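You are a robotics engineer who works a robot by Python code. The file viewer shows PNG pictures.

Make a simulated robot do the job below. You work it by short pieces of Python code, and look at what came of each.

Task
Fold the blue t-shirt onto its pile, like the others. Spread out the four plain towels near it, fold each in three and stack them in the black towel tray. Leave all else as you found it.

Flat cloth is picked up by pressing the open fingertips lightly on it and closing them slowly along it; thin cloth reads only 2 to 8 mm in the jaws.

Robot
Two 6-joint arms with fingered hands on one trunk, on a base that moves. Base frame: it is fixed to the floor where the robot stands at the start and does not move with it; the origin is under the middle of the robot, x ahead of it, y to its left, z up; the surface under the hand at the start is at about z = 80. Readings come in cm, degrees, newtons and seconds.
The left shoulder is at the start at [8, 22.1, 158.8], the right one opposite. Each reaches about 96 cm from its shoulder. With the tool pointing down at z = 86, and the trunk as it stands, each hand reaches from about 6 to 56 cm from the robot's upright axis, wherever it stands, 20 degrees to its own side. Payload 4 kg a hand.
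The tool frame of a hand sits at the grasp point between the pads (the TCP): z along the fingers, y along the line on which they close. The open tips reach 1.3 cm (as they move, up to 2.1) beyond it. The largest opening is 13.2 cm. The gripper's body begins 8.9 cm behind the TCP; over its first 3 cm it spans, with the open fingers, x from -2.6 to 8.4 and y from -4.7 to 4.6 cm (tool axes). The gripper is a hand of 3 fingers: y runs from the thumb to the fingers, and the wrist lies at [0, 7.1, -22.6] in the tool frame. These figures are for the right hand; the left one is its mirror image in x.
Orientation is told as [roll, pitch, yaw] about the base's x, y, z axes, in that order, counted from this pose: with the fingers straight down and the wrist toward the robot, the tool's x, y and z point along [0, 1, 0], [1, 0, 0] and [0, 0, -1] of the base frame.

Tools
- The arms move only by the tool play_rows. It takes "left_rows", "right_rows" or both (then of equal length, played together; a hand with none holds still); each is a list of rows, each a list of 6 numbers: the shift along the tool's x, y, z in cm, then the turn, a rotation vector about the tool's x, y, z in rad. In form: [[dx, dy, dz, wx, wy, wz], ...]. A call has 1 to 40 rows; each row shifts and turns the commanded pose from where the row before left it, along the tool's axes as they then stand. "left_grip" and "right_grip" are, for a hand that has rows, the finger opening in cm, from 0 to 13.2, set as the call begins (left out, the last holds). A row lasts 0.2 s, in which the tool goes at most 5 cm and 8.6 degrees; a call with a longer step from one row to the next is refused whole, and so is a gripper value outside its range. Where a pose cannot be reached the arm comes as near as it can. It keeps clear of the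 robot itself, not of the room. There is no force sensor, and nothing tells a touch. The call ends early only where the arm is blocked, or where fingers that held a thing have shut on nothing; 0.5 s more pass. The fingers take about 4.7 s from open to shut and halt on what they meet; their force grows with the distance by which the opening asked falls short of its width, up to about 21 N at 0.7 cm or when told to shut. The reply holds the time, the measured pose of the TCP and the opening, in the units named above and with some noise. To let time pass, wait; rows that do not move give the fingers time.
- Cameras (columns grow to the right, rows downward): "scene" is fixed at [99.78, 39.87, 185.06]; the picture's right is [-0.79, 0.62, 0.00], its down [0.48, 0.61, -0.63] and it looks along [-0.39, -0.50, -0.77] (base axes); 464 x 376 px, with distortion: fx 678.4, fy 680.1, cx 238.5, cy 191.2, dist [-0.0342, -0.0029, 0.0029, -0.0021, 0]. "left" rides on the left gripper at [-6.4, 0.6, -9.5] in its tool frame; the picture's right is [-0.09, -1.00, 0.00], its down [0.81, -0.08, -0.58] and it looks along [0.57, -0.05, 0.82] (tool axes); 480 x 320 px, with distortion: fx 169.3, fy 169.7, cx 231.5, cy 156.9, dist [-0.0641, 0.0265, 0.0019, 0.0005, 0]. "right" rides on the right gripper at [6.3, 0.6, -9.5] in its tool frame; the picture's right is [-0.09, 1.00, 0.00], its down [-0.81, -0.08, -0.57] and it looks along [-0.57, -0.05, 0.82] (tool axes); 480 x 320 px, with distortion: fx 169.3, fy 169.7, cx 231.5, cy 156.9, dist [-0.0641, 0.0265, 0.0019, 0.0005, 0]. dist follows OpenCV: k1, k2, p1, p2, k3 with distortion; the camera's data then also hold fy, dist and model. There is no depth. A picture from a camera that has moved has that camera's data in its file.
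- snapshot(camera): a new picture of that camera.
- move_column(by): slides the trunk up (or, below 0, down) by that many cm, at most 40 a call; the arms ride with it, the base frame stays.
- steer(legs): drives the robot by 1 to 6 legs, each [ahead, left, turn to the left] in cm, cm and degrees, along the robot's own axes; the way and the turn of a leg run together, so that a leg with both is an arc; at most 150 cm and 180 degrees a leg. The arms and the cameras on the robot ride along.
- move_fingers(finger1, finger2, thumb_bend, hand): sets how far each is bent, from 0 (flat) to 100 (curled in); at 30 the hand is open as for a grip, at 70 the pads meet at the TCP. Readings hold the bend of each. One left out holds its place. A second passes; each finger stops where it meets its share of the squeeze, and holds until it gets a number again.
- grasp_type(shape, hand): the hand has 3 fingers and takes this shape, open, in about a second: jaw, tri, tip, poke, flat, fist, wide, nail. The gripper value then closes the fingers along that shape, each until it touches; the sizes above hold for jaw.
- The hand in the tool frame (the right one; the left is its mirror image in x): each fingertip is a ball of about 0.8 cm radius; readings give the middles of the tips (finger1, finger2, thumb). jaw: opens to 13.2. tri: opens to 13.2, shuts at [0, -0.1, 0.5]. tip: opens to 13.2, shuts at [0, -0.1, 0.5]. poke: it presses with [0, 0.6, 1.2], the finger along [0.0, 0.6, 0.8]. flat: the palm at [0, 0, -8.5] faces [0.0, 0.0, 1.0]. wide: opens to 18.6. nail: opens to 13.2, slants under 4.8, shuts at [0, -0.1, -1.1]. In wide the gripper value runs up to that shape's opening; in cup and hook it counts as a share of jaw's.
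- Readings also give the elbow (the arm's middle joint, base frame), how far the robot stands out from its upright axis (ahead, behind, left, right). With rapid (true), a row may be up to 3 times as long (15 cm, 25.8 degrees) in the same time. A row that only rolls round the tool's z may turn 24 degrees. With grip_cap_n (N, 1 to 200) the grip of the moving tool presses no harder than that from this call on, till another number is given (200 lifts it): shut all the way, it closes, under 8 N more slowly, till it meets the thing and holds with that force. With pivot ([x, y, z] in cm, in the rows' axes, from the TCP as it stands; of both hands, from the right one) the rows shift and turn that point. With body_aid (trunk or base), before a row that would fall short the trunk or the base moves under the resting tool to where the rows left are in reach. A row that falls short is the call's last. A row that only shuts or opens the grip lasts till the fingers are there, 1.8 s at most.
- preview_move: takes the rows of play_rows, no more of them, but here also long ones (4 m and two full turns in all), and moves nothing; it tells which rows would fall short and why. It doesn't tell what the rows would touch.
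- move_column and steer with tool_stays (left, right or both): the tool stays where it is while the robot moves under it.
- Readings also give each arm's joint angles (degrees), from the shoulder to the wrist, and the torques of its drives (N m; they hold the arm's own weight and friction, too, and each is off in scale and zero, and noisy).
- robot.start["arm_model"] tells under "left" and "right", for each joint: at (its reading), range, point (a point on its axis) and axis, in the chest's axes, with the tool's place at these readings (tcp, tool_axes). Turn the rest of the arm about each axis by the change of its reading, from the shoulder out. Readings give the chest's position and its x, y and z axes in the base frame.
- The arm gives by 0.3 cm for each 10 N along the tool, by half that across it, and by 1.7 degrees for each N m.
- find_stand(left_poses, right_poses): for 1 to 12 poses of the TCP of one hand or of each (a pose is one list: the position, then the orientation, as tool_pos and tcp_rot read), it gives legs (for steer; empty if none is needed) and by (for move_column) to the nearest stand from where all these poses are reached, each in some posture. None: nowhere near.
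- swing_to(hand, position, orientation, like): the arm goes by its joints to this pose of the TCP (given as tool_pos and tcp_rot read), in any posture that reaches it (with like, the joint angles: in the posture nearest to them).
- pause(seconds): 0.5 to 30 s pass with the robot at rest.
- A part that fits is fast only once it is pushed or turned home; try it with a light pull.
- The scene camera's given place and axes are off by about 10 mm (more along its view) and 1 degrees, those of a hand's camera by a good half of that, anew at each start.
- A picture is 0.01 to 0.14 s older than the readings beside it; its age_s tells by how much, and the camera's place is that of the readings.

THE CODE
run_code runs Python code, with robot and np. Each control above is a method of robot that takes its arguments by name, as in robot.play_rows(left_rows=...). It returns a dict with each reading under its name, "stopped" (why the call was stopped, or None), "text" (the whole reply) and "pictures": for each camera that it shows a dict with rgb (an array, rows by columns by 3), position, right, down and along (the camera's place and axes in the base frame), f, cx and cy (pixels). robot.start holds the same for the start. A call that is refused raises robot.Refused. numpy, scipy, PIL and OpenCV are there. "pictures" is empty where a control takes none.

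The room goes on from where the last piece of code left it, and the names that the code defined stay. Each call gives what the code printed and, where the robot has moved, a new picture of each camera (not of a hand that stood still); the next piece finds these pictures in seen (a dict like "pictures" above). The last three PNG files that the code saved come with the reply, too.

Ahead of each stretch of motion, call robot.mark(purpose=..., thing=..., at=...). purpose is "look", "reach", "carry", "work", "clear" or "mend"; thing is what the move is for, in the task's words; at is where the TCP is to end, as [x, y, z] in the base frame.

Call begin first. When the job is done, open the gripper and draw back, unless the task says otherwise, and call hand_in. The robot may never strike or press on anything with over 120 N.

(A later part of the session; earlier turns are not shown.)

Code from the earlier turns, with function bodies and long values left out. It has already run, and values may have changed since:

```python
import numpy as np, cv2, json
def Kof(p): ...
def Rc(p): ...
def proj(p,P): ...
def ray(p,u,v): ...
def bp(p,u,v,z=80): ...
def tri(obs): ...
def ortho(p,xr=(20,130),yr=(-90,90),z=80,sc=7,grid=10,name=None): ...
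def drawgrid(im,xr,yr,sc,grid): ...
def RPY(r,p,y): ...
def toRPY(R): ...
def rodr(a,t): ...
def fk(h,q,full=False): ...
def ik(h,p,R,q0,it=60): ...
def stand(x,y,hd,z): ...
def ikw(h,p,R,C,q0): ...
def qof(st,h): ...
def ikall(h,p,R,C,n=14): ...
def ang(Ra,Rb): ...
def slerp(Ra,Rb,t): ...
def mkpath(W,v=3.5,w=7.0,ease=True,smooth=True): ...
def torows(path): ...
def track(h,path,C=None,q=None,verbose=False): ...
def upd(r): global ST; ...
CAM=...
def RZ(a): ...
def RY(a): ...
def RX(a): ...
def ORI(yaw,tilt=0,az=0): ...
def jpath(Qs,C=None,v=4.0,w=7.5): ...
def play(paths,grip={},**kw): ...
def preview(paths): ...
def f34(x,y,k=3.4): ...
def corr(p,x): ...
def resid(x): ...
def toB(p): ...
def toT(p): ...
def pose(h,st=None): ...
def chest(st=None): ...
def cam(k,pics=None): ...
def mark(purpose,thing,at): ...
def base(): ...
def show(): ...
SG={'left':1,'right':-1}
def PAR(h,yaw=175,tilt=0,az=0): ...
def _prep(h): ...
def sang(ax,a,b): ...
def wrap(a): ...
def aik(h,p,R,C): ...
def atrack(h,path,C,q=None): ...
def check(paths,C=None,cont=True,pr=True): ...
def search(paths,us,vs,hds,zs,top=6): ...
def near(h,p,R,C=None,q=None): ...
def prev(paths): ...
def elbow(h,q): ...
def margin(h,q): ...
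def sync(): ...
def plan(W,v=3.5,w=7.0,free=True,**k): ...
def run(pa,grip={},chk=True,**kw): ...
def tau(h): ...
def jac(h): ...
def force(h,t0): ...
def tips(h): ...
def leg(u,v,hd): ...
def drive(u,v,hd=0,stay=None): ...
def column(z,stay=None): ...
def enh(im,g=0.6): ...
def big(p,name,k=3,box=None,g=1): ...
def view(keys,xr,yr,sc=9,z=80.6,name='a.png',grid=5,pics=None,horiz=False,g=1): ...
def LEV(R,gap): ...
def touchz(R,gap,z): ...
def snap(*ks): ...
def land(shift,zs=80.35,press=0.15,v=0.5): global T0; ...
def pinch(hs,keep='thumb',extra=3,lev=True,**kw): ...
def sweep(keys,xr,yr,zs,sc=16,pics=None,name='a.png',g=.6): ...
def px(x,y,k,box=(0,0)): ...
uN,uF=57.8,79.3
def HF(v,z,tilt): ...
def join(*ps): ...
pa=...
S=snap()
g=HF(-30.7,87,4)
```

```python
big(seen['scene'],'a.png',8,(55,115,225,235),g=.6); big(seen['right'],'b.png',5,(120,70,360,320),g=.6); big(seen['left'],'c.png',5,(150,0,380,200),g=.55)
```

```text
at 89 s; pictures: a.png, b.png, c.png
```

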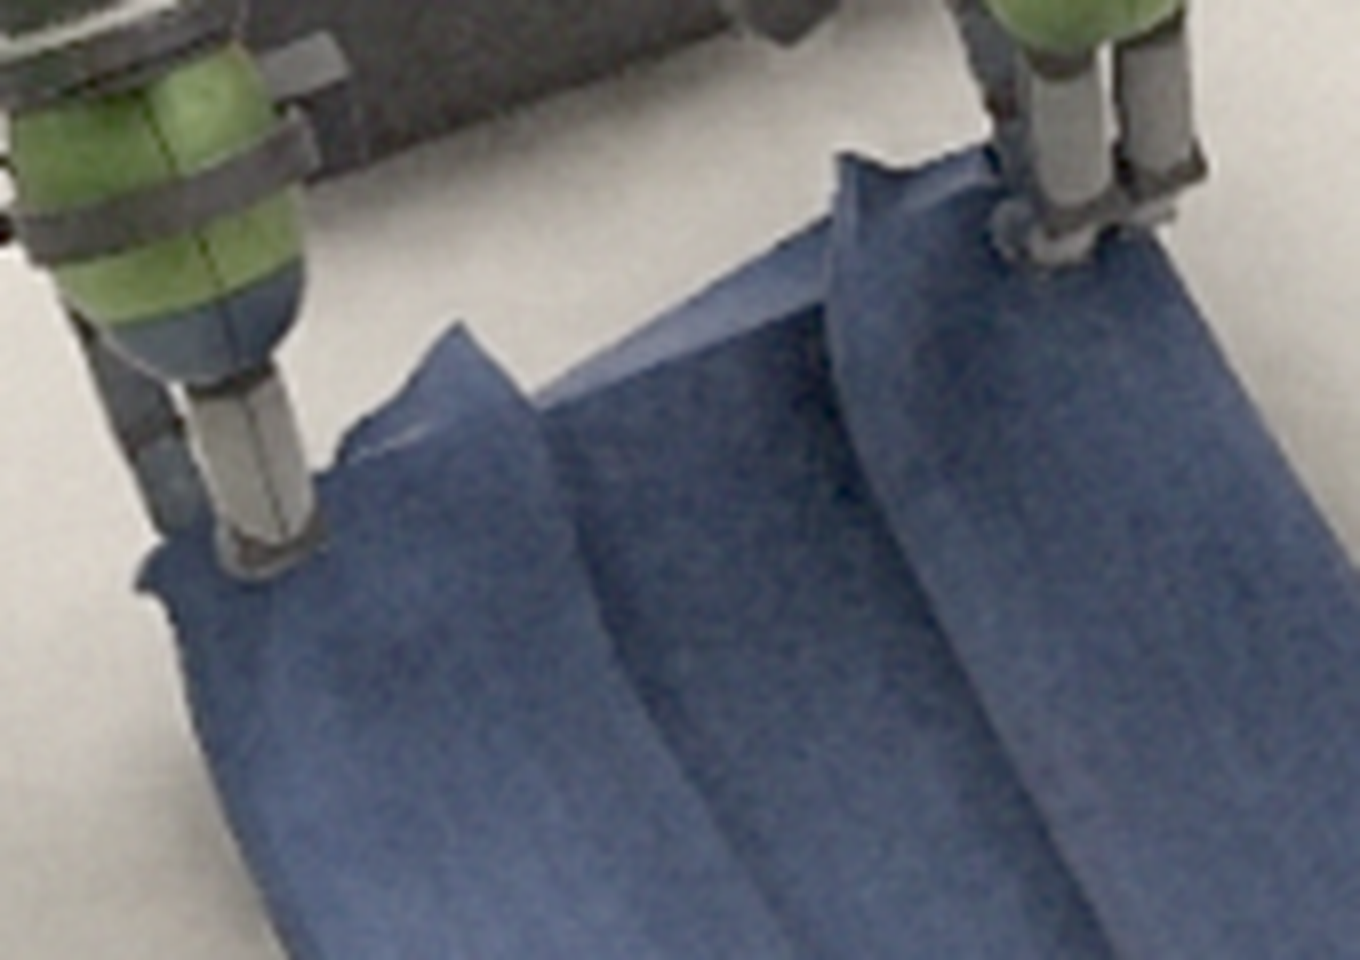

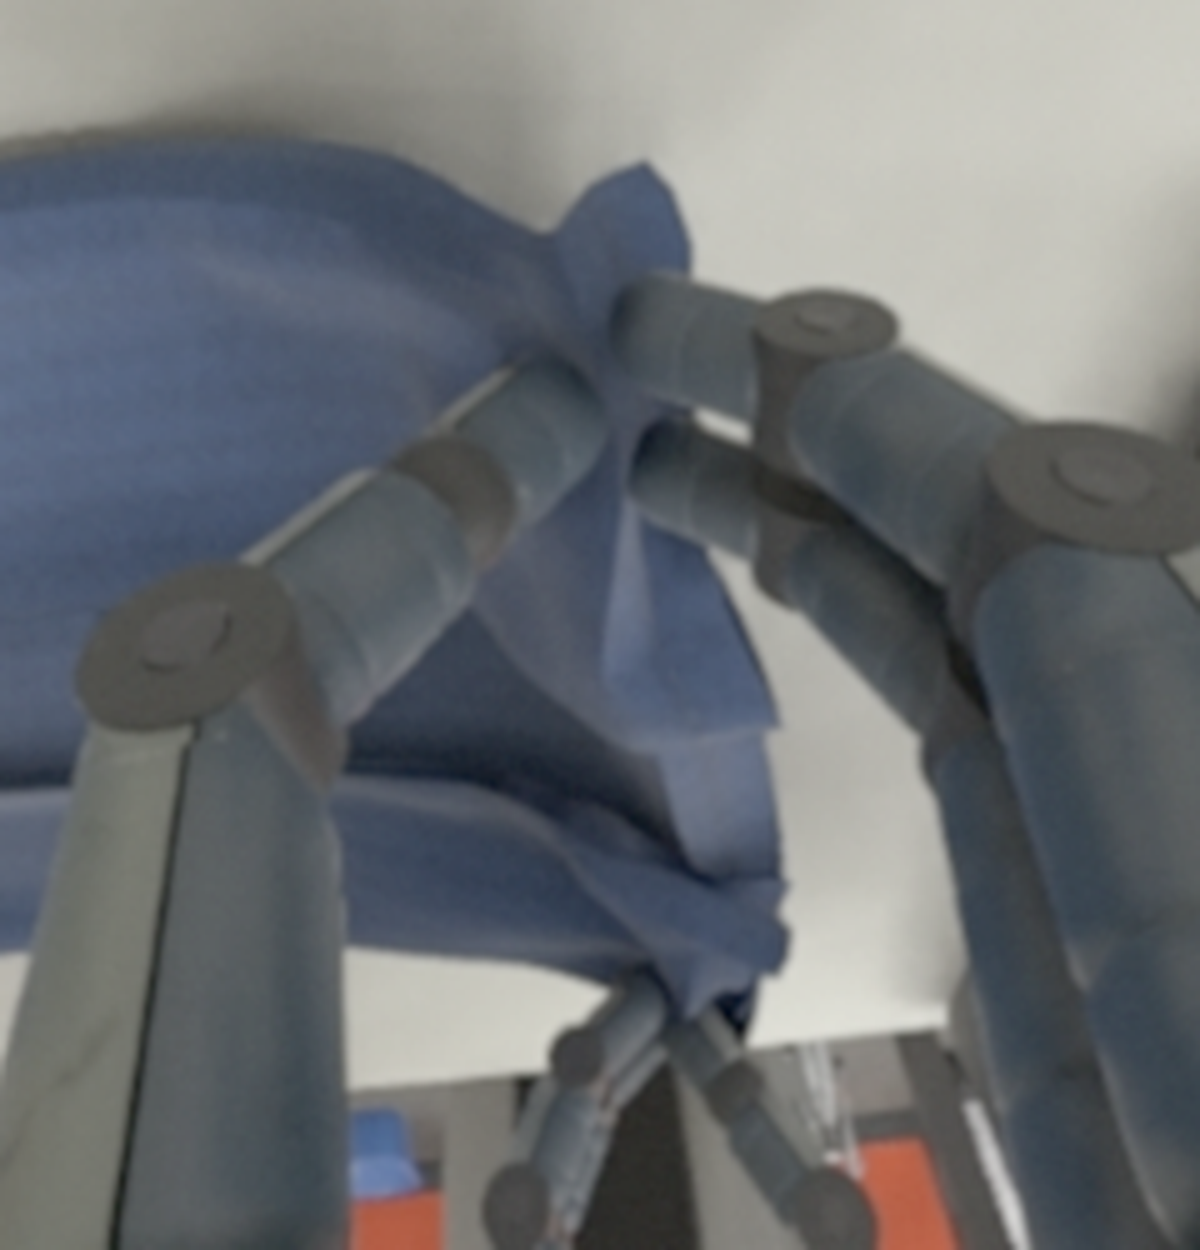

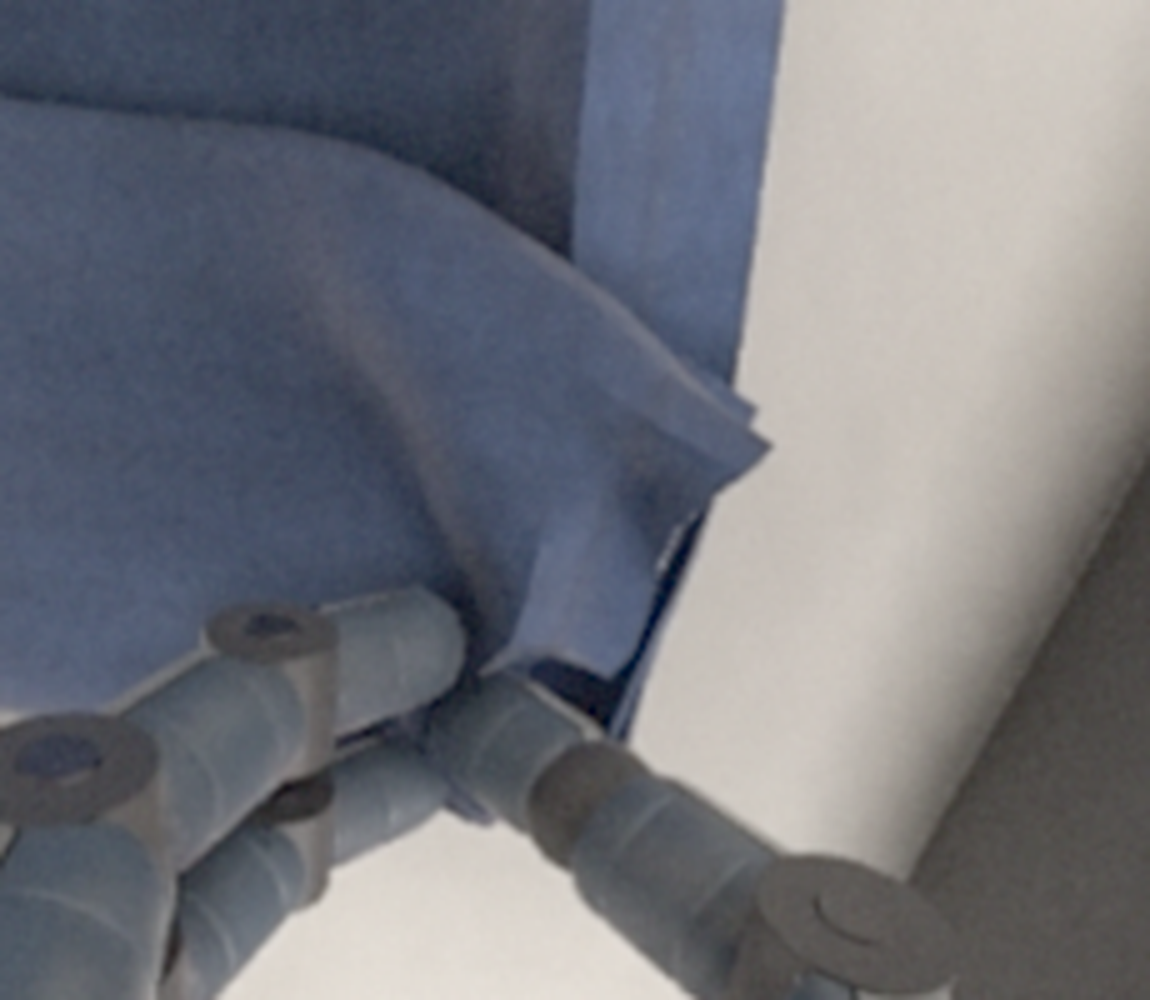

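```python
mark('work','the blue t-shirt',[uN,-21,100])
run(plan(join(HF(-27.5,94,10),HF(-21,100,16)),v=2.5,free=False)); show()
```

```text
t 91.6 stopped None base(T) [ 21.9 -25.2  23.4] chest z 147.93
  left [ 57.74 -20.88  99.99] z [-0.   -0.28 -0.96] y [ 0.    0.96 -0.28] gap 0.0 q [-33.0, 1.0, 111.0, 55.0, -94.0, 114.0]
  right [ 79.23 -21.12 100.15] z [-0.   -0.27 -0.96] y [ 0.   -0.96  0.27] gap 0.0 q [-3.0, 15.0, 101.0, 22.0, -103.0, 124.0]
at 92 s; pictures: scene, right, left
```

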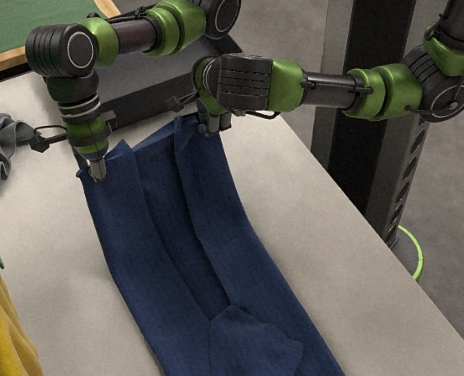

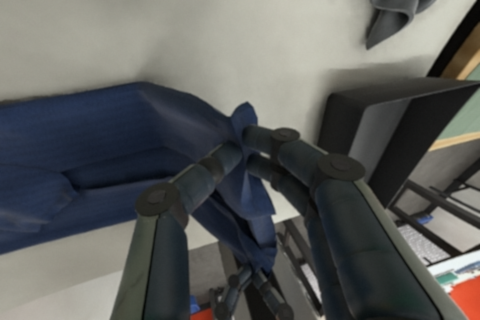

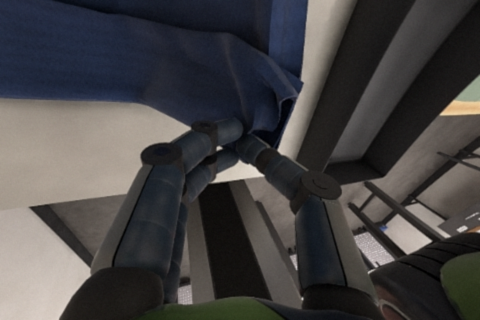

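```python
mark('work','the blue t-shirt',[uN,17,100])
b=base(); drive(b[0],b[1]+38,b[2]); show()
```

```text
t 94.9 stopped None base(T) [22.2 13.2 22.8] chest z 147.93
  left [57.93 17.12 99.98] z [-0.   -0.28 -0.96] y [ 0.01  0.96 -0.28] gap 0.0 q [-33.0, 1.0, 111.0, 55.0, -94.0, 114.0]
  right [ 79.41  16.88 100.13] z [-0.   -0.27 -0.96] y [ 0.   -0.96  0.27] gap 0.0 q [-3.0, 15.0, 101.0, 22.0, -103.0, 124.0]
at 95 s; pictures: scene, right, left
```

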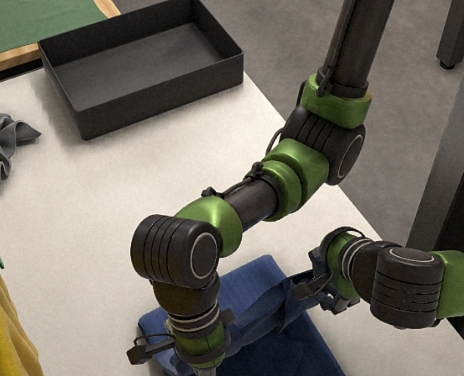

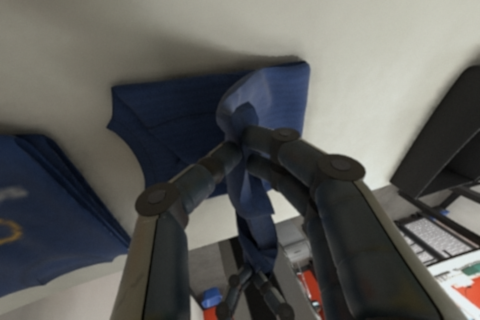

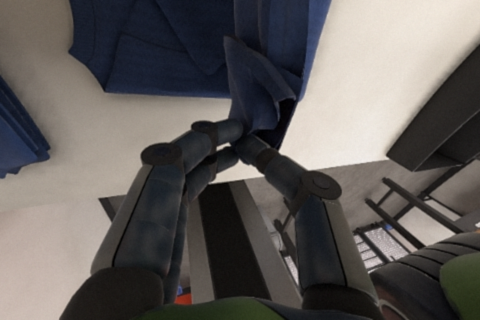

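```python
view(['scene','right','left'],(48,90),(-15,42),sc=10,z=80.8,g=.6,horiz=False); big(seen['scene'],'b.png',6,(120,230,360,376),g=.6)
```

```text
at 95 s; pictures: a.png, b.png
```

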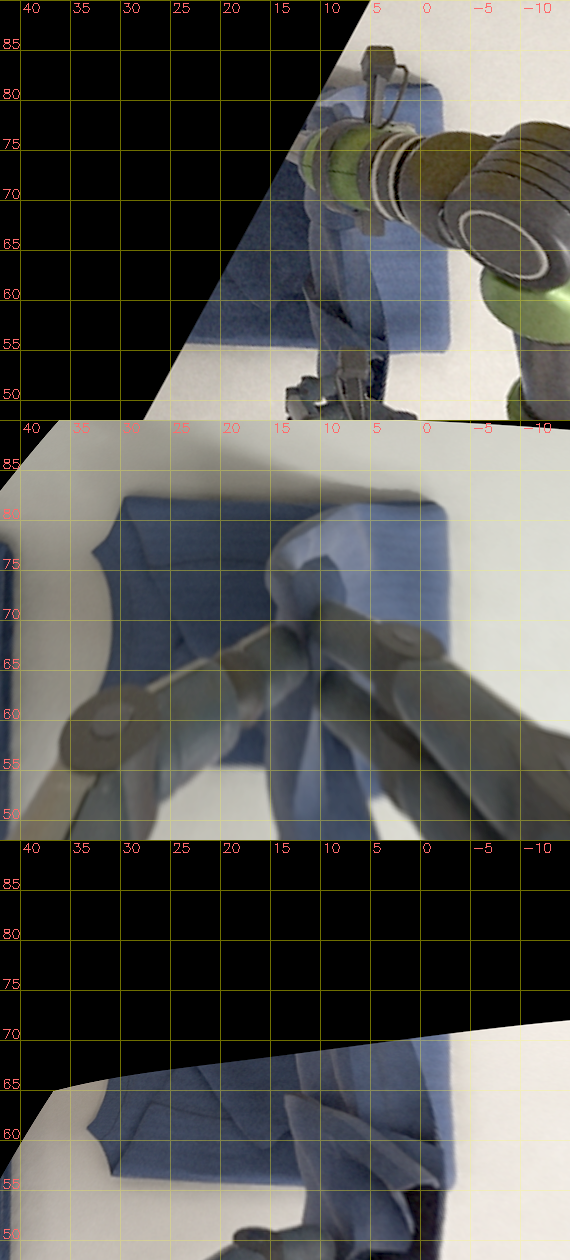

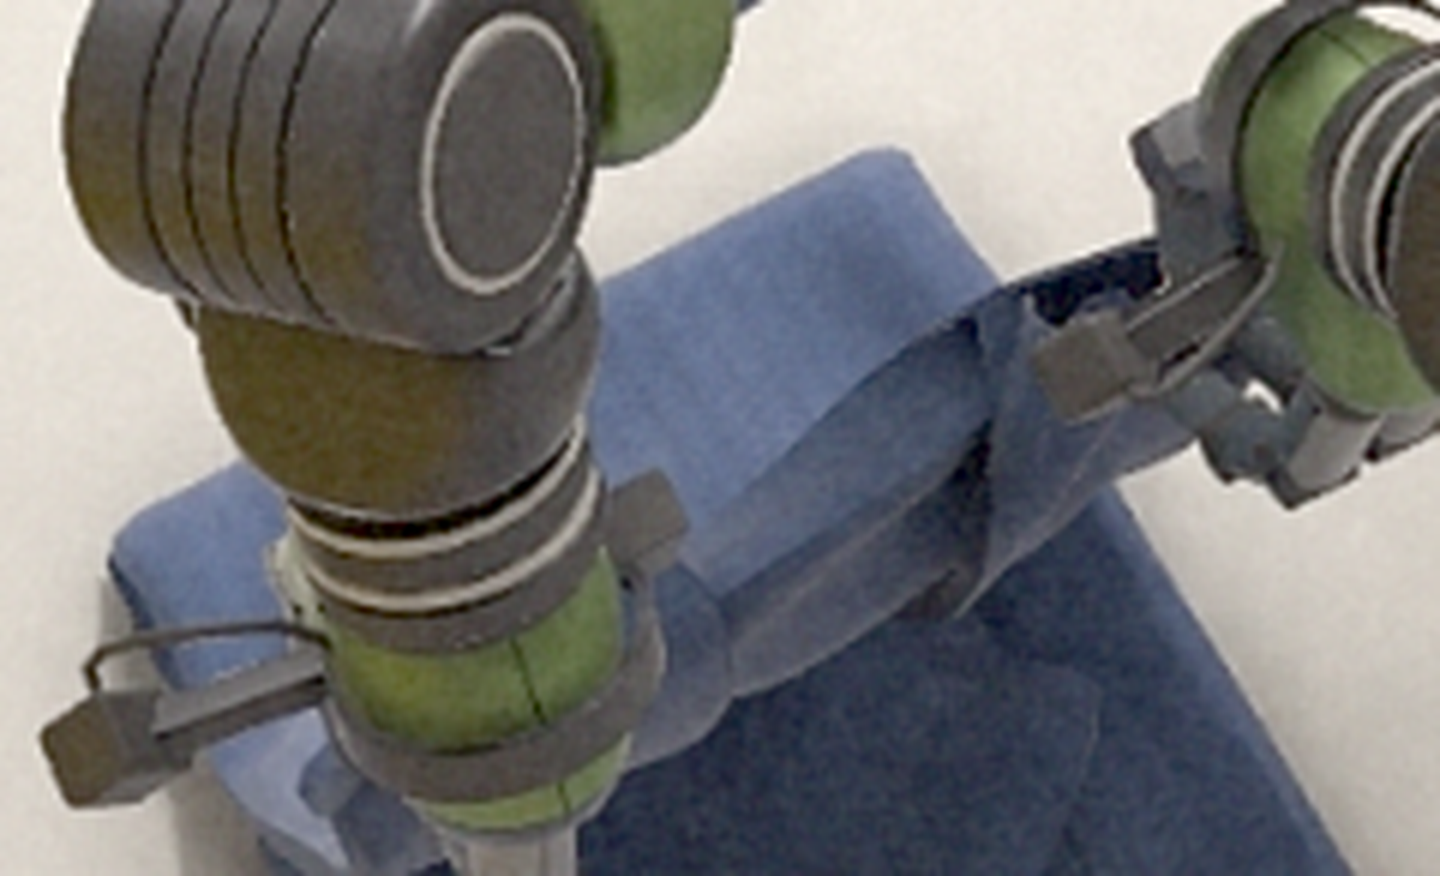

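```python
uN,uF=58.4,79.7
pa=plan(join(HF(23,92,28),HF(25.6,84.3,40)),v=[2.5,2],w=5); check(pa)
mark('work','the blue t-shirt',[uN,25.6,84.3])
run(pa); show()
S=snap(); view(['scene','right','left'],(48,90),(-15,42),sc=10,z=81.2,g=.6,pics=S)
```

```text
left n 11 margin 16 (row 11 j5) maxstep 6 q0 [-33.0, 1.0, 110.0, 55.0, -95.0, 113.0] qend [-10.0, 5.0, 67.0, 76.0, -99.0, 70.0] elbow zmin 110 wrist umax 58 zmin 97
right n 11 margin 12 (row 0 j5) maxstep 9 q0 [-3.0, 15.0, 100.0, 23.0, -103.0, 123.0] qend [-20.0, 37.0, 36.0, 0.0, -72.0, 133.0] elbow zmin 113 wrist umax 80 zmin 106
t 98.8 stopped None base(T) [22.2 13.2 22.8] chest z 147.93
  left [58.42 25.44 84.26] z [-0.   -0.64 -0.77] y [-0.    0.77 -0.64] gap 0.0 q [-10.0, 5.0, 68.0, 76.0, -99.0, 71.0]
  right [79.7  25.42 84.29] z [ 0.   -0.64 -0.77] y [-0.   -0.77  0.64] gap 0.0 q [-20.0, 35.0, 39.0, 0.0, -74.0, 133.0]
at 99 s; pictures: scene, right, left, a.png
```

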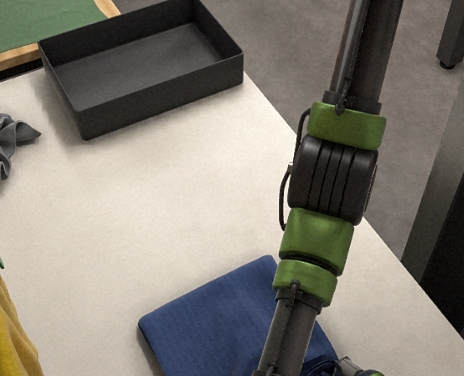

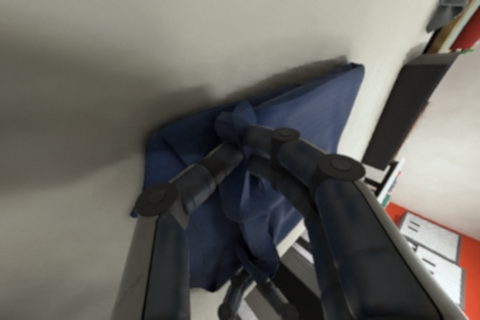

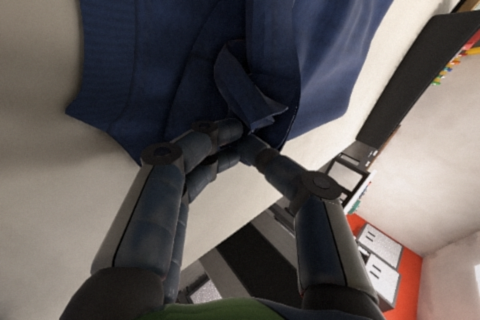

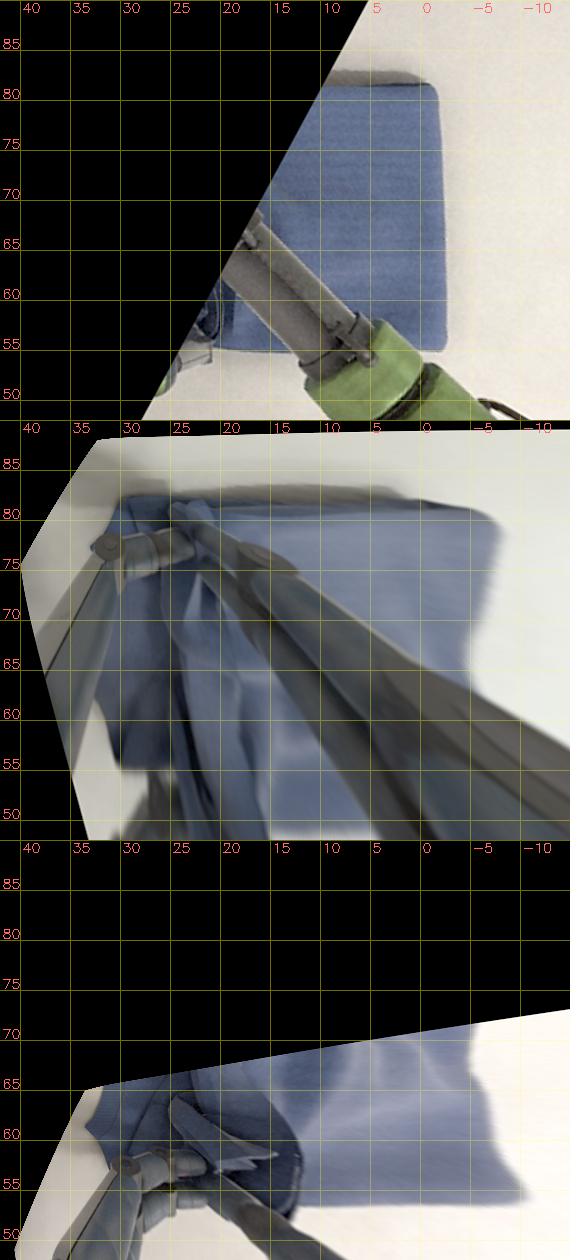

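```python
pa=plan(join(HF(25.9,84.8,33),HF(27.2,84.2,16),HF(29.2,83.0,2),HF(33.5,82.9,0),HF(33,87,-4),HF(24,97,-5)),v=[0.4,1,1.5,1.8,2.5,3.5],w=5.5,free=False); check(pa)
mark('clear','the blue t-shirt',[uN,24,97])
run(pa,{'left':2.6,'right':2.6}); show()
S=snap(); view(['right','left'],(48,90),(-10,42),sc=14,z=81.2,g=.6,pics=S); big(S['right'],'b.png',4,(60,0,420,260),g=.6);big(S['left'],'c.png',4,(60,0,420,260),g=.6)
```

```text
left n 17 margin 13 (row 17 j5) maxstep 6 q0 [-10.0, 5.0, 67.0, 76.0, -99.0, 70.0] qend [-34.0, 2.0, 110.0, 35.0, -102.0, 112.0] elbow zmin 110 wrist umax 58 zmin 97
right n 17 margin 17 (row 0 j3) maxstep 8 q0 [-20.0, 37.0, 35.0, 0.0, -72.0, 133.0] qend [-1.0, 13.0, 94.0, 40.0, -86.0, 119.0] elbow zmin 112 wrist umax 80 zmin 106
t 103.7 stopped None base(T) [22.2 13.2 22.8] chest z 147.93
  left [58.47 23.78 96.99] z [-0.    0.09 -1.  ] y [0.   1.   0.09] gap 2.69 q [-35.0, 2.0, 110.0, 35.0, -102.0, 112.0]
  right [79.67 23.81 96.98] z [ 0.    0.09 -1.  ] y [-0.   -1.   -0.09] gap 2.47 q [-2.0, 12.0, 96.0, 40.0, -86.0, 120.0]
at 104 s; pictures: scene, right, left, a.png, b.png, c.png
```

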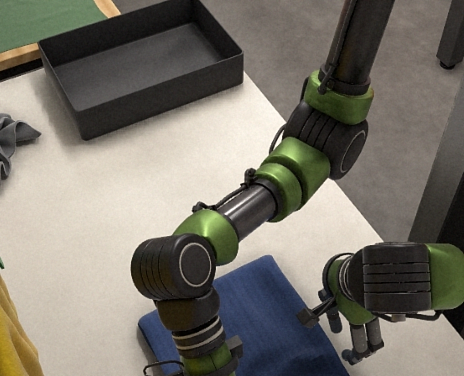

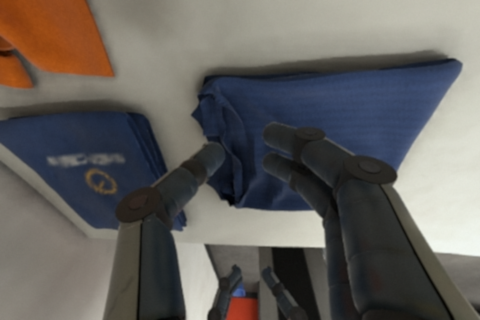

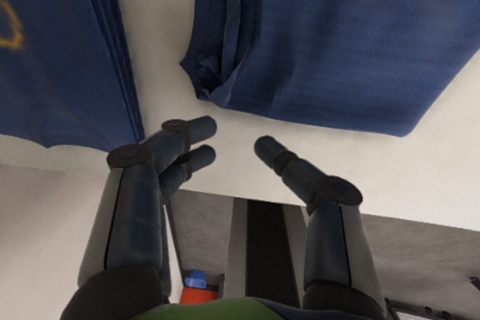

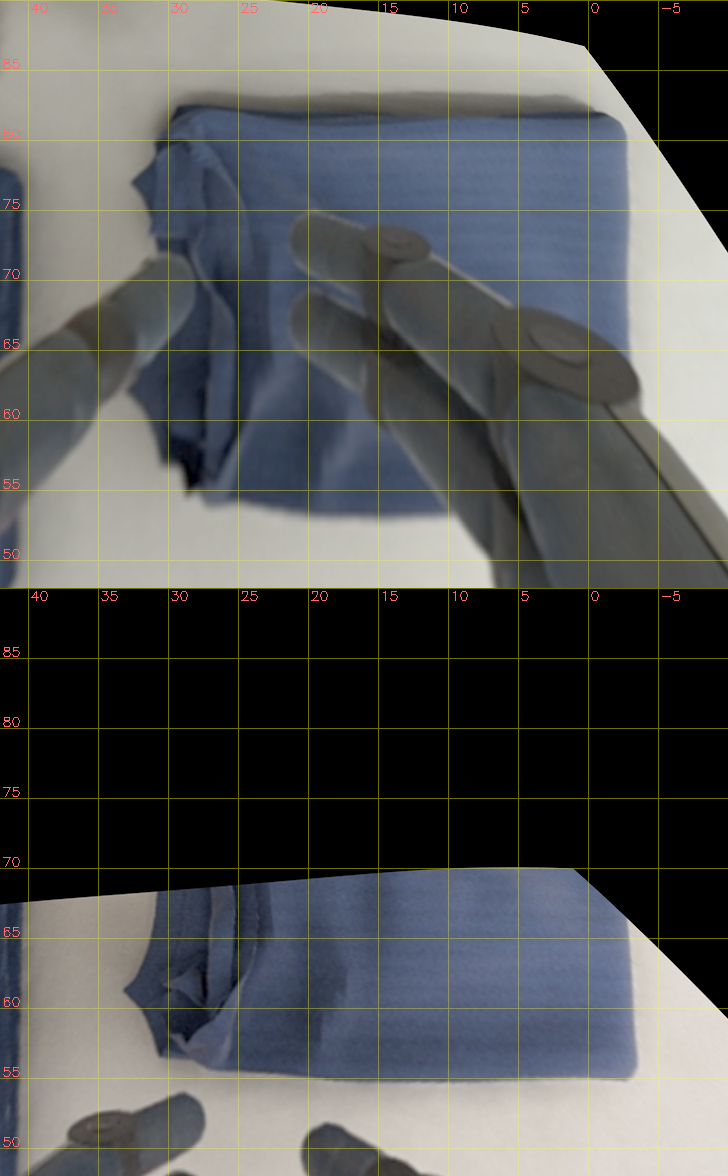

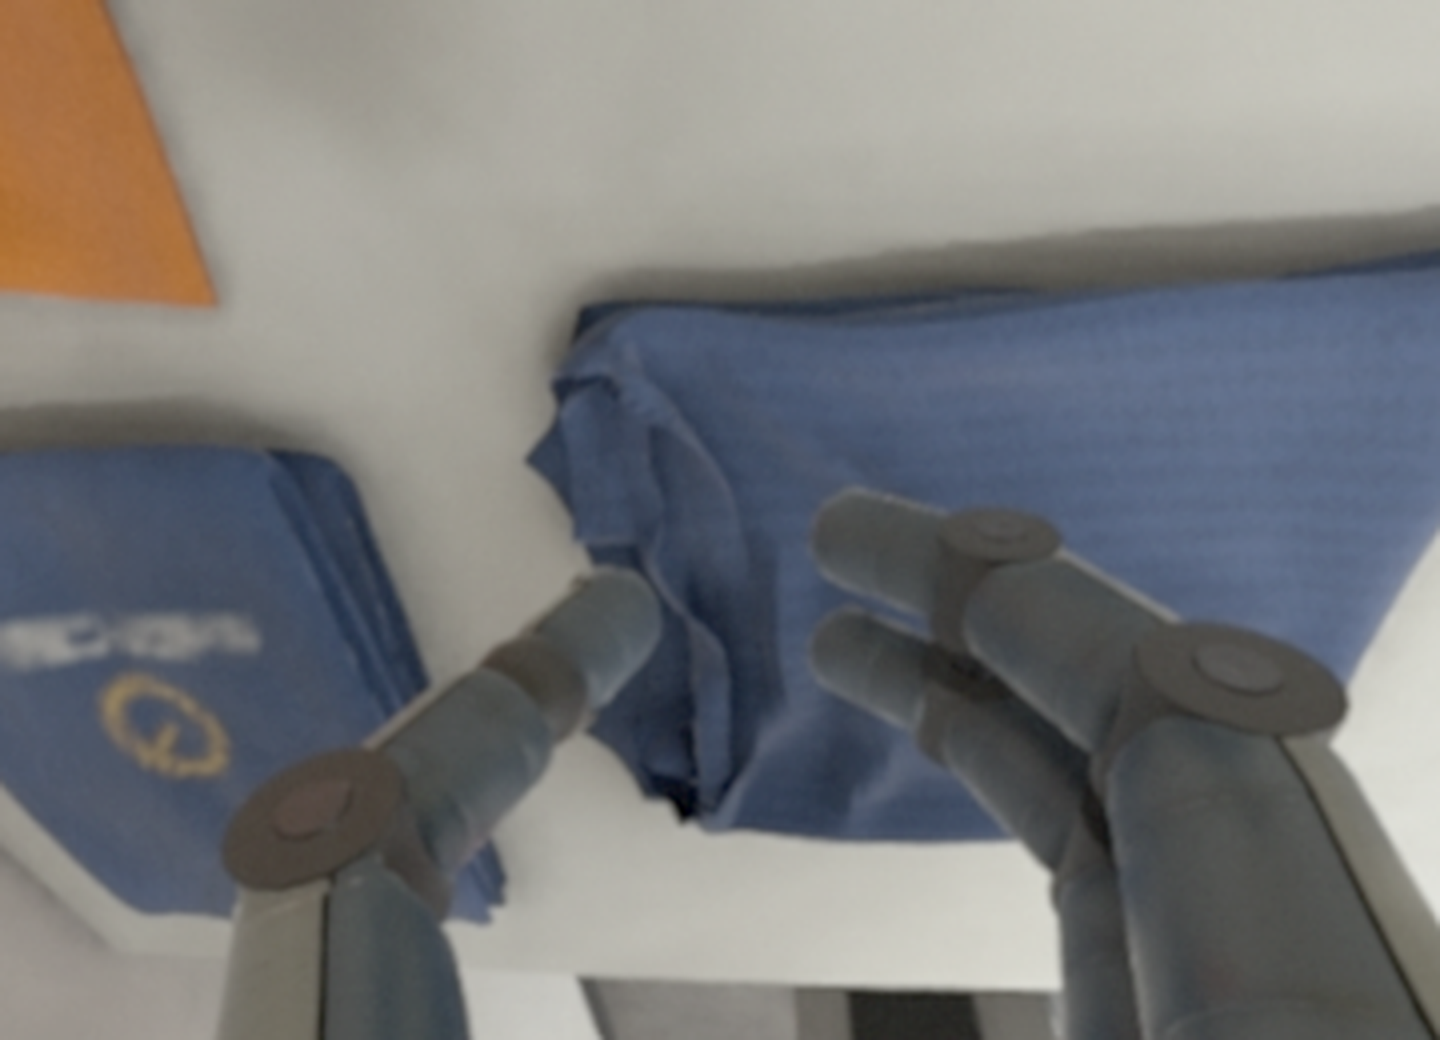

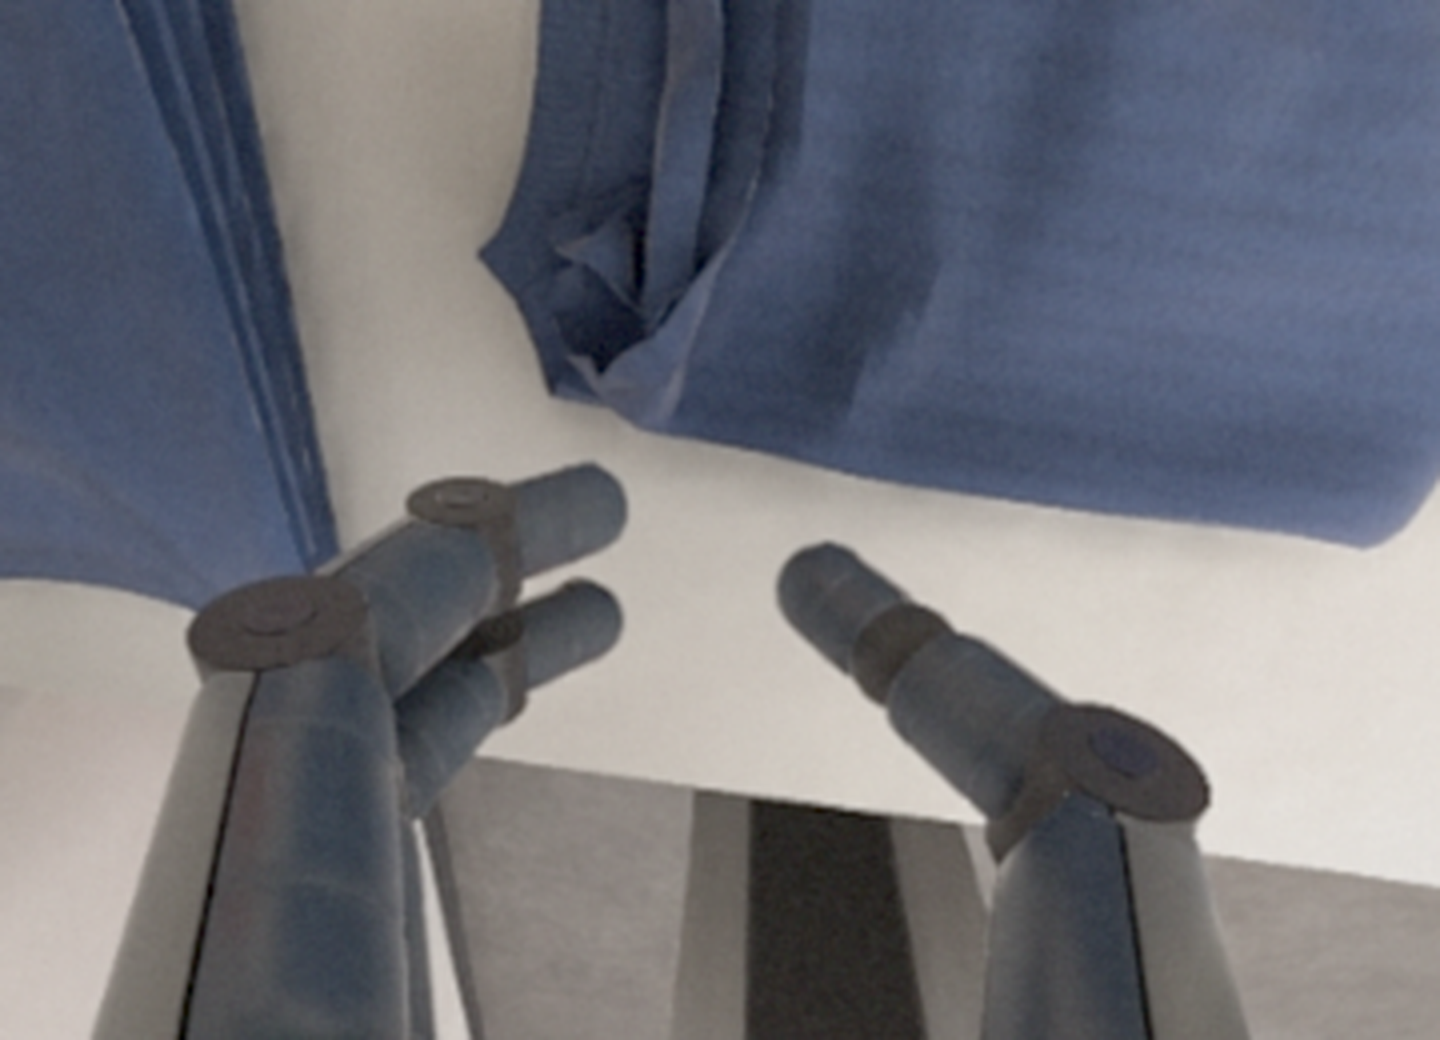

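```python
def caps(h,q,C):
    p,R,pts,_=fk(h,q,True); T=lambda x:C[0]+C[1]@x
    B=p+R@[0,0,-11]; cm=p+R@CAM[h][0]
    return [(T(pts[1]),T(pts[2]),6),(T(pts[2]),T(pts[4]),5),(T(pts[4]),T(pts[4]),6.5),(T(pts[4]),T(B),4.5),(T(B),T(cm),2.5),(T(p+R@[0,5,-4.5]),T(p+R@[0,-5,-4.5]),2.2),(T(B),T(p),2)]
_t=np.linspace(0,1,9)[:,None]
def segd(a,b):
    A=a[0]+_t*(a[1]-a[0]);B=b[0]+_t*(b[1]-b[0]); return np.linalg.norm(A[:,None]-B[None],axis=2).min()-a[2]-b[2]
def armgap(paths,C,q0=None):
    Q={h:atrack(h,paths[h],C,None if q0 is None else q0[h]) for h in SG}
    if any(np.isnan(Q[h]).any() for h in Q): return -99
    return min(min(segd(a,b) for a in caps('left',ql,C) for b in caps('right',qr,C)) for ql,qr in zip(Q['left'],Q['right']))
def score(paths,C):
    m=check(paths,C,pr=False)
    return (round(float(m),1),round(float(armgap(paths,C)),1)) if m>-5 and len(paths)==2 else (round(float(m),1),99 if len(paths)==1 else -99)
def search(paths,us,vs,hds,zs,top=8):
    out=[(*score(paths,stand(u,v,hd,z)),u,v,hd,z) for u in us for v in vs for hd in hds for z in zs]
    out.sort(key=lambda r:-min(r[0],3*r[1])); print(out[:top]); return out
def PAIR(c,az,w,Rl,Rr):
    "two hands w apart, centred at c; az = direction the pair faces (left hand on the left)"
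    d=RZ(az)@[0,w/2,0]; return {'left':(np.array(c)+d,Rl),'right':(np.array(c)-d,Rr)}
wS=21.0
G=PAIR([68.5,0.8,82.2],90,wS,ORI(90,10,90),ORI(-85,10,90))
M1=PAIR([66,9,102],82,wS,ORI(82,22,50),ORI(-93,15,60))
M2=PAIR([58,18,122],52,wS,ORI(52,50,25),ORI(-115,25,35))
o=search(join(G,M1,M2),[18,22],[-12,-6,0,6],[15,25,35],[158.7,153,148])
```

```text
[(0.1, 7.7, 18, -6, 35, 158.7), (-0.8, 7.7, 22, -6, 35, 158.7), (-1.6, 7.7, 18, 0, 25, 158.7), (-1.7, 7.0, 22, 0, 35, 158.7), (-2.8, 7.7, 18, -12, 35, 158.7), (-2.9, 7.7, 22, -12, 25, 158.7), (-3.3, 7.7, 22, -12, 35, 158.7), (-4.6, 5.0, 22, 6, 35, 158.7)]
at 104 s; pictures: none, as the robot has not moved
```

```python
def detail(paths,C):
    for h in paths:
        for q in atrack(h,paths[h],C): print('  ',h,q.round(0),margin(h,q).round(0) if not np.isnan(q[0]) else '')
    if len(paths)==2: print('  gap',armgap(paths,C))
detail(join(G,M1,M2),stand(22,-3,30,158.7))
print('left yaw -90')
G2=PAIR([68.5,0.8,82.2],90,wS,ORI(-90,10,90),ORI(-80,10,90)); M12=PAIR([66,9,102],82,wS,ORI(-98,10,50),ORI(-90,10,60)); M22=PAIR([58,18,122],52,wS,ORI(-128,15,25),ORI(-115,25,35))
o=search(join(G2,M12,M22),[18,22],[-18,-12,-6,0],[25,35,45],[158.7,153])
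print('lay start'); 
for Rl in [ORI(0,60,0),ORI(20,55,0),ORI(-165,0,0),ORI(-165,15,0)]:
    o=search(join(PAIR([43,55,122],0,wS,Rl,ORI(-145,15,0))),[4,8,12],[44,47],[0,-10],[158.7],top=3)
print('lay end')
for Rl in [ORI(0,15,0),ORI(20,15,0),ORI(-165,-25,0)]:
    o=search(join(PAIR([74,55,87.5],0,wS,Rl,ORI(-145,-25,0))),[20,24,27],[44,47],[0,-10],[158.7,150,143],top=3)
```

```text
left [-52.  16.  49.  34. -57.  95.] [ 55.  52.  31. 130.  58.  77.]
   left [-46.  -6. 109.  20. -90.  96.] [ 61.  26.  38. 144.  25.  76.]
   left [ -24.  -22.  151.   13. -111.   45.] [ 83.  21.  -4. 151.   4. 127.]
   right [ 18.  13.  47.  56. -66.  70.] [ 89.  61.  29. 108.  49. 102.]
   right [  7.  -3. 101.  47. -71. 108.] [100.  31.  46. 117.  44.  64.]
   right [-19. -13. 142.   7. -67. 160.] [ 88.  13.   5. 157.  48.  12.]
  gap 7.6803586616972535
left yaw -90
[(3.5, 2.4, 18, -18, 35, 153), (3.5, 1.1, 18, -18, 45, 153), (5.5, 0.6, 18, -12, 35, 153), (0.6, 5.1, 18, -18, 25, 153), (-0.3, 2.1, 22, -18, 35, 153), (-0.6, 1.1, 22, -18, 45, 153), (-0.8, 0.3, 22, -12, 35, 153), (-1.1, 2.1, 18, -12, 25, 153)]
lay start
[(-7.4, -99, 4, 44, 0, 158.7), (-9.3, -99, 4, 44, -10, 158.7), (-5.3, -99, 4, 47, 0, 158.7)]
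[(-7.4, -99, 4, 44, 0, 158.7), (-14.4, -99, 4, 44, -10, 158.7), (-5.6, -99, 4, 47, 0, 158.7)]
[(-4.6, 10.8, 4, 47, -10, 158.7), (-7.4, -99, 4, 44, 0, 158.7), (-6.1, -99, 4, 44, -10, 158.7)]
[(-7.4, -99, 4, 44, 0, 158.7), (-9.4, -99, 4, 44, -10, 158.7), (-5.1, -99, 4, 47, 0, 158.7)]
lay end
[(13.2, 9.0, 24, 47, 0, 158.7), (10.8, 9.0, 27, 47, 0, 158.7), (10.7, 9.0, 27, 44, -10, 158.7)]
[(13.4, 8.9, 24, 47, 0, 158.7), (12.7, 8.9, 27, 47, -10, 158.7), (11.0, 8.9, 27, 44, -10, 158.7)]
[(13.5, 10.3, 27, 47, -10, 158.7), (13.4, 10.3, 24, 47, 0, 158.7), (10.8, 10.3, 27, 47, 0, 158.7)]
at 104 s; pictures: none, as the robot has not moved
```

```python
M1=PAIR([68,9,102],86,wS,ORI(86,20,55),ORI(-90,12,65))
M2=PAIR([66,20,120],70,wS,ORI(70,45,35),ORI(-100,18,45))
def inbase(P,b): # pose pair given in the robot's frame -> table frame
    R=RZ(b[2]); return {h:(R@P[h][0]+[b[0],b[1],0],R@P[h][1]) for h in P}
def LAY(u,z,tl,tr,v=55): return PAIR([u,v,z],0,wS,ORI(12,tl,0),ORI(-143,tr,0))
B2=(-6,45,-4)
def tobase(P,b):
    R=RZ(-b[2]); return {h:(R@(P[h][0]-[b[0],b[1],0]),R@P[h][1]) for h in P}
M3r=tobase(LAY(38,121,62,18),B2)
for B1 in [(22,-3,30),(20,-6,30),(22,-8,35),(20,-3,35)]:
    print(B1,score(join(G,M1,M2,inbase(M3r,B1)),stand(*B1,158.7)))
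detail(join(G,M1,M2,inbase(M3r,(20,-6,30))),stand(20,-6,30,158.7))
print('lay A'); detail(join(LAY(38,121,62,18),LAY(40,117,60,15),LAY(58,103,50,5)),stand(*B2,158.7))
print('lay B'); detail(join(LAY(58,103,50,5),LAY(74,87.5,12,-25),LAY(80,87,5,0)),stand(22,45,-4,158.7))
```

```text
(22, -3, 30) (-0.7, 7.7)
(20, -6, 30) (-0.7, 7.7)
(22, -8, 35) (-0.7, 7.7)
(20, -3, 35) (-0.7, 7.7)
   left [-47.  18.  46.  34. -59.  91.] [ 60.  57.  28. 130.  56.  81.]
   left [-40.   0. 103.  22. -91.  95.] [ 67.  35.  44. 142.  24.  77.]
   left [ -24.   -6.  136.   15. -110.   62.] [ 83.  25.  11. 149.   5. 110.]
   left [  6. -27. 147.   8. -98.   9.] [101.   4.  -0. 156.  17. 163.]
   right [ 15.  20.  38.  58. -62.  68.] [ 92.  73.  20. 106.  53. 104.]
   right [  5.   7.  91.  45. -72. 109.] [102.  51.  56. 119.  43.  63.]
   right [ -9.  11. 114.  27. -76. 141.] [ 98.  59.  33. 137.  39.  31.]
   right [-39.  -2. 133.  -6. -76. 173.] [ 68.  32.  14. 158.  39.  -1.]
  gap 7.6845393690964094
lay A
   left [  5. -27. 147.   8. -98.   9.] [102.   5.  -0. 156.  17. 163.]
   left [  5. -25. 140.   8. -95.   9.] [102.   5.   7. 156.  20. 163.]
   left [  5.   5.  93.   8. -88.   8.] [102.  47.  54. 156.  27. 164.]
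   right [-39.  -2. 133.  -6. -76. 172.] [ 68.  32.  14. 158.  39.  -0.]
   right [-36.  -1. 126.  -2. -72. 171.] [ 71.  33.  21. 162.  43.   1.]
   right [-24.  24.  71.  13. -52. 158.] [ 83.  77.  53. 151.  63.  14.]
  gap 9.01440554311413
lay B
   left [  6. -39. 128.   8. -79.   6.] [101.   3.  19. 156.  36. 166.]
   left [   4.   13.   62.    8. -103.   11.] [103.  63.  44. 156.  12. 161.]
   left [nan nan nan nan nan nan] 
   right [ -43.  -15.  117.   -4.  -58. -178.] [ 64.  20.  30. 160.  57.  -6.]
   right [ -24.   37.   22.   26.  -46. -208.] [ 83.  87.   4. 138.  69. -36.]
   right [ -25.   25.   42.   21.  -30. -210.] [ 82.  78.  24. 143.  85. -38.]
  gap -99
at 104 s; pictures: none, as the robot has not moved
```

```python
mark('reach','the blue t-shirt',[58.3,-0.5,85])
column(158.7); drive(21,-5,30)
RLg,RRg=ORI(90,9.5,90),ORI(-76,9.5,104)
g={'left':(np.array([58.3,-0.5,85.]),RLg),'right':(np.array([78.5,-0.5,85.]),RRg)}
pa=plan({h:[(g[h][0]+[0,0,6],g[h][1]),g[h]] for h in g},v=[3.5,2]); check(pa)
run(pa,{'left':5.8,'right':5.8}); show()
S=snap(); view(['left','right','scene'],(50,88),(-12,12),sc=20,z=81.3,g=.6,pics=S,horiz=True); print(tips('left'),tips('right'))
```

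```text
left n 12 margin 13 (row 0 j5) maxstep 6 q0 [-35.0, 3.0, 110.0, 35.0, -102.0, 112.0] qend [-50.0, 15.0, 55.0, 32.0, -63.0, 97.0] elbow zmin 121 wrist umax 58 zmin 108
right n 12 margin 29 (row 5 j5) maxstep 6 q0 [-1.0, 13.0, 95.0, 40.0, -86.0, 119.0] qend [18.0, 15.0, 50.0, 52.0, -76.0, 70.0] elbow zmin 122 wrist umax 81 zmin 106
t 111.3 stopped None base(T) [20.7 -5.1 30.2] chest z 158.73
  left [58.38 -0.61 85.03] z [ 0.    0.16 -0.99] y [-0.    0.99  0.16] gap 5.71 q [-51.0, 15.0, 56.0, 32.0, -63.0, 97.0]
  right [78.54 -0.58 84.98] z [-0.04  0.16 -0.99] y [ 0.24 -0.96 -0.17] gap 5.69 q [18.0, 15.0, 52.0, 52.0, -76.0, 70.0]
[[59.56  3.16 85.14]
 [57.24  3.16 85.04]
 [58.44 -4.31 83.94]] [[80.57 -3.68 83.98]
 [78.25 -4.37 83.76]
 [77.58  3.07 85.22]]
at 111 s; pictures: scene, right, left, a.png
```

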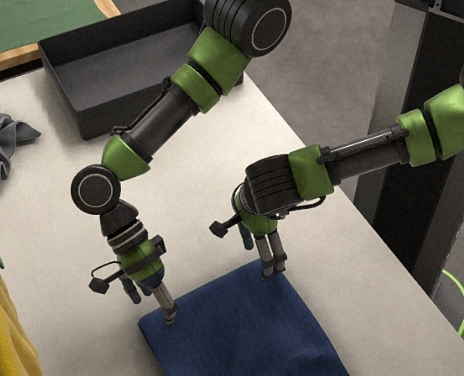

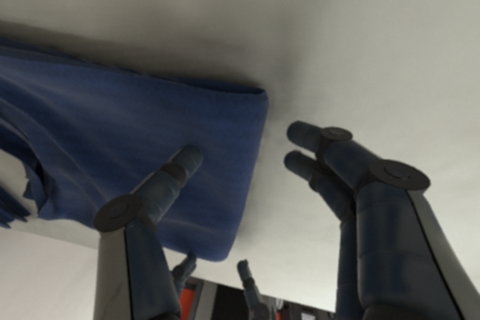

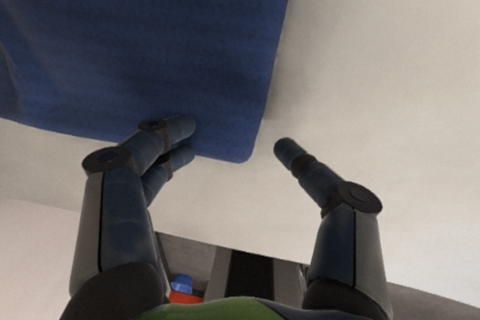

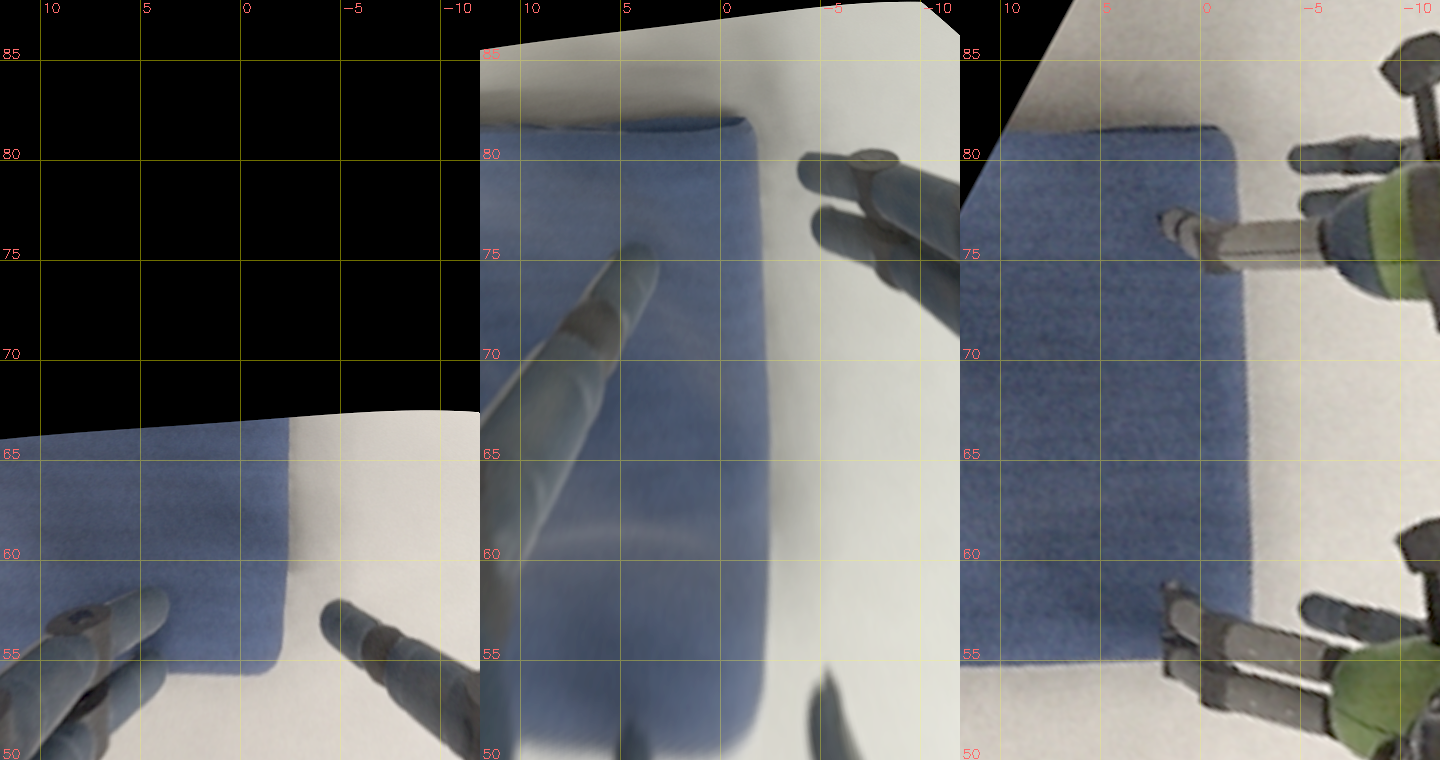

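```python
land({'left':(0.0,0.5),'right':(0.2,0.8)},zs=80.05,press=0.0,v=0.6)
print(tips('left'),tips('right'))
```

```text
left cmd [58.38 -0.11 81.94] meas [ 5.829e+01 -8.000e-02  8.206e+01] F [-2.1  2.6  4.8] tips z [82.18 82.1  81.04]
right cmd [78.74  0.22 82.07] meas [78.76  0.21 82.06] F [-0.7 -0.8  1.3] tips z [81.09 80.99 82.28]
[[59.47  3.69 82.18]
 [57.15  3.7  82.1 ]
 [58.27 -3.62 81.04]] [[80.79 -2.9  81.09]
 [78.44 -3.43 80.99]
 [77.8   3.86 82.28]]
at 113 s; pictures: scene, right, left
```

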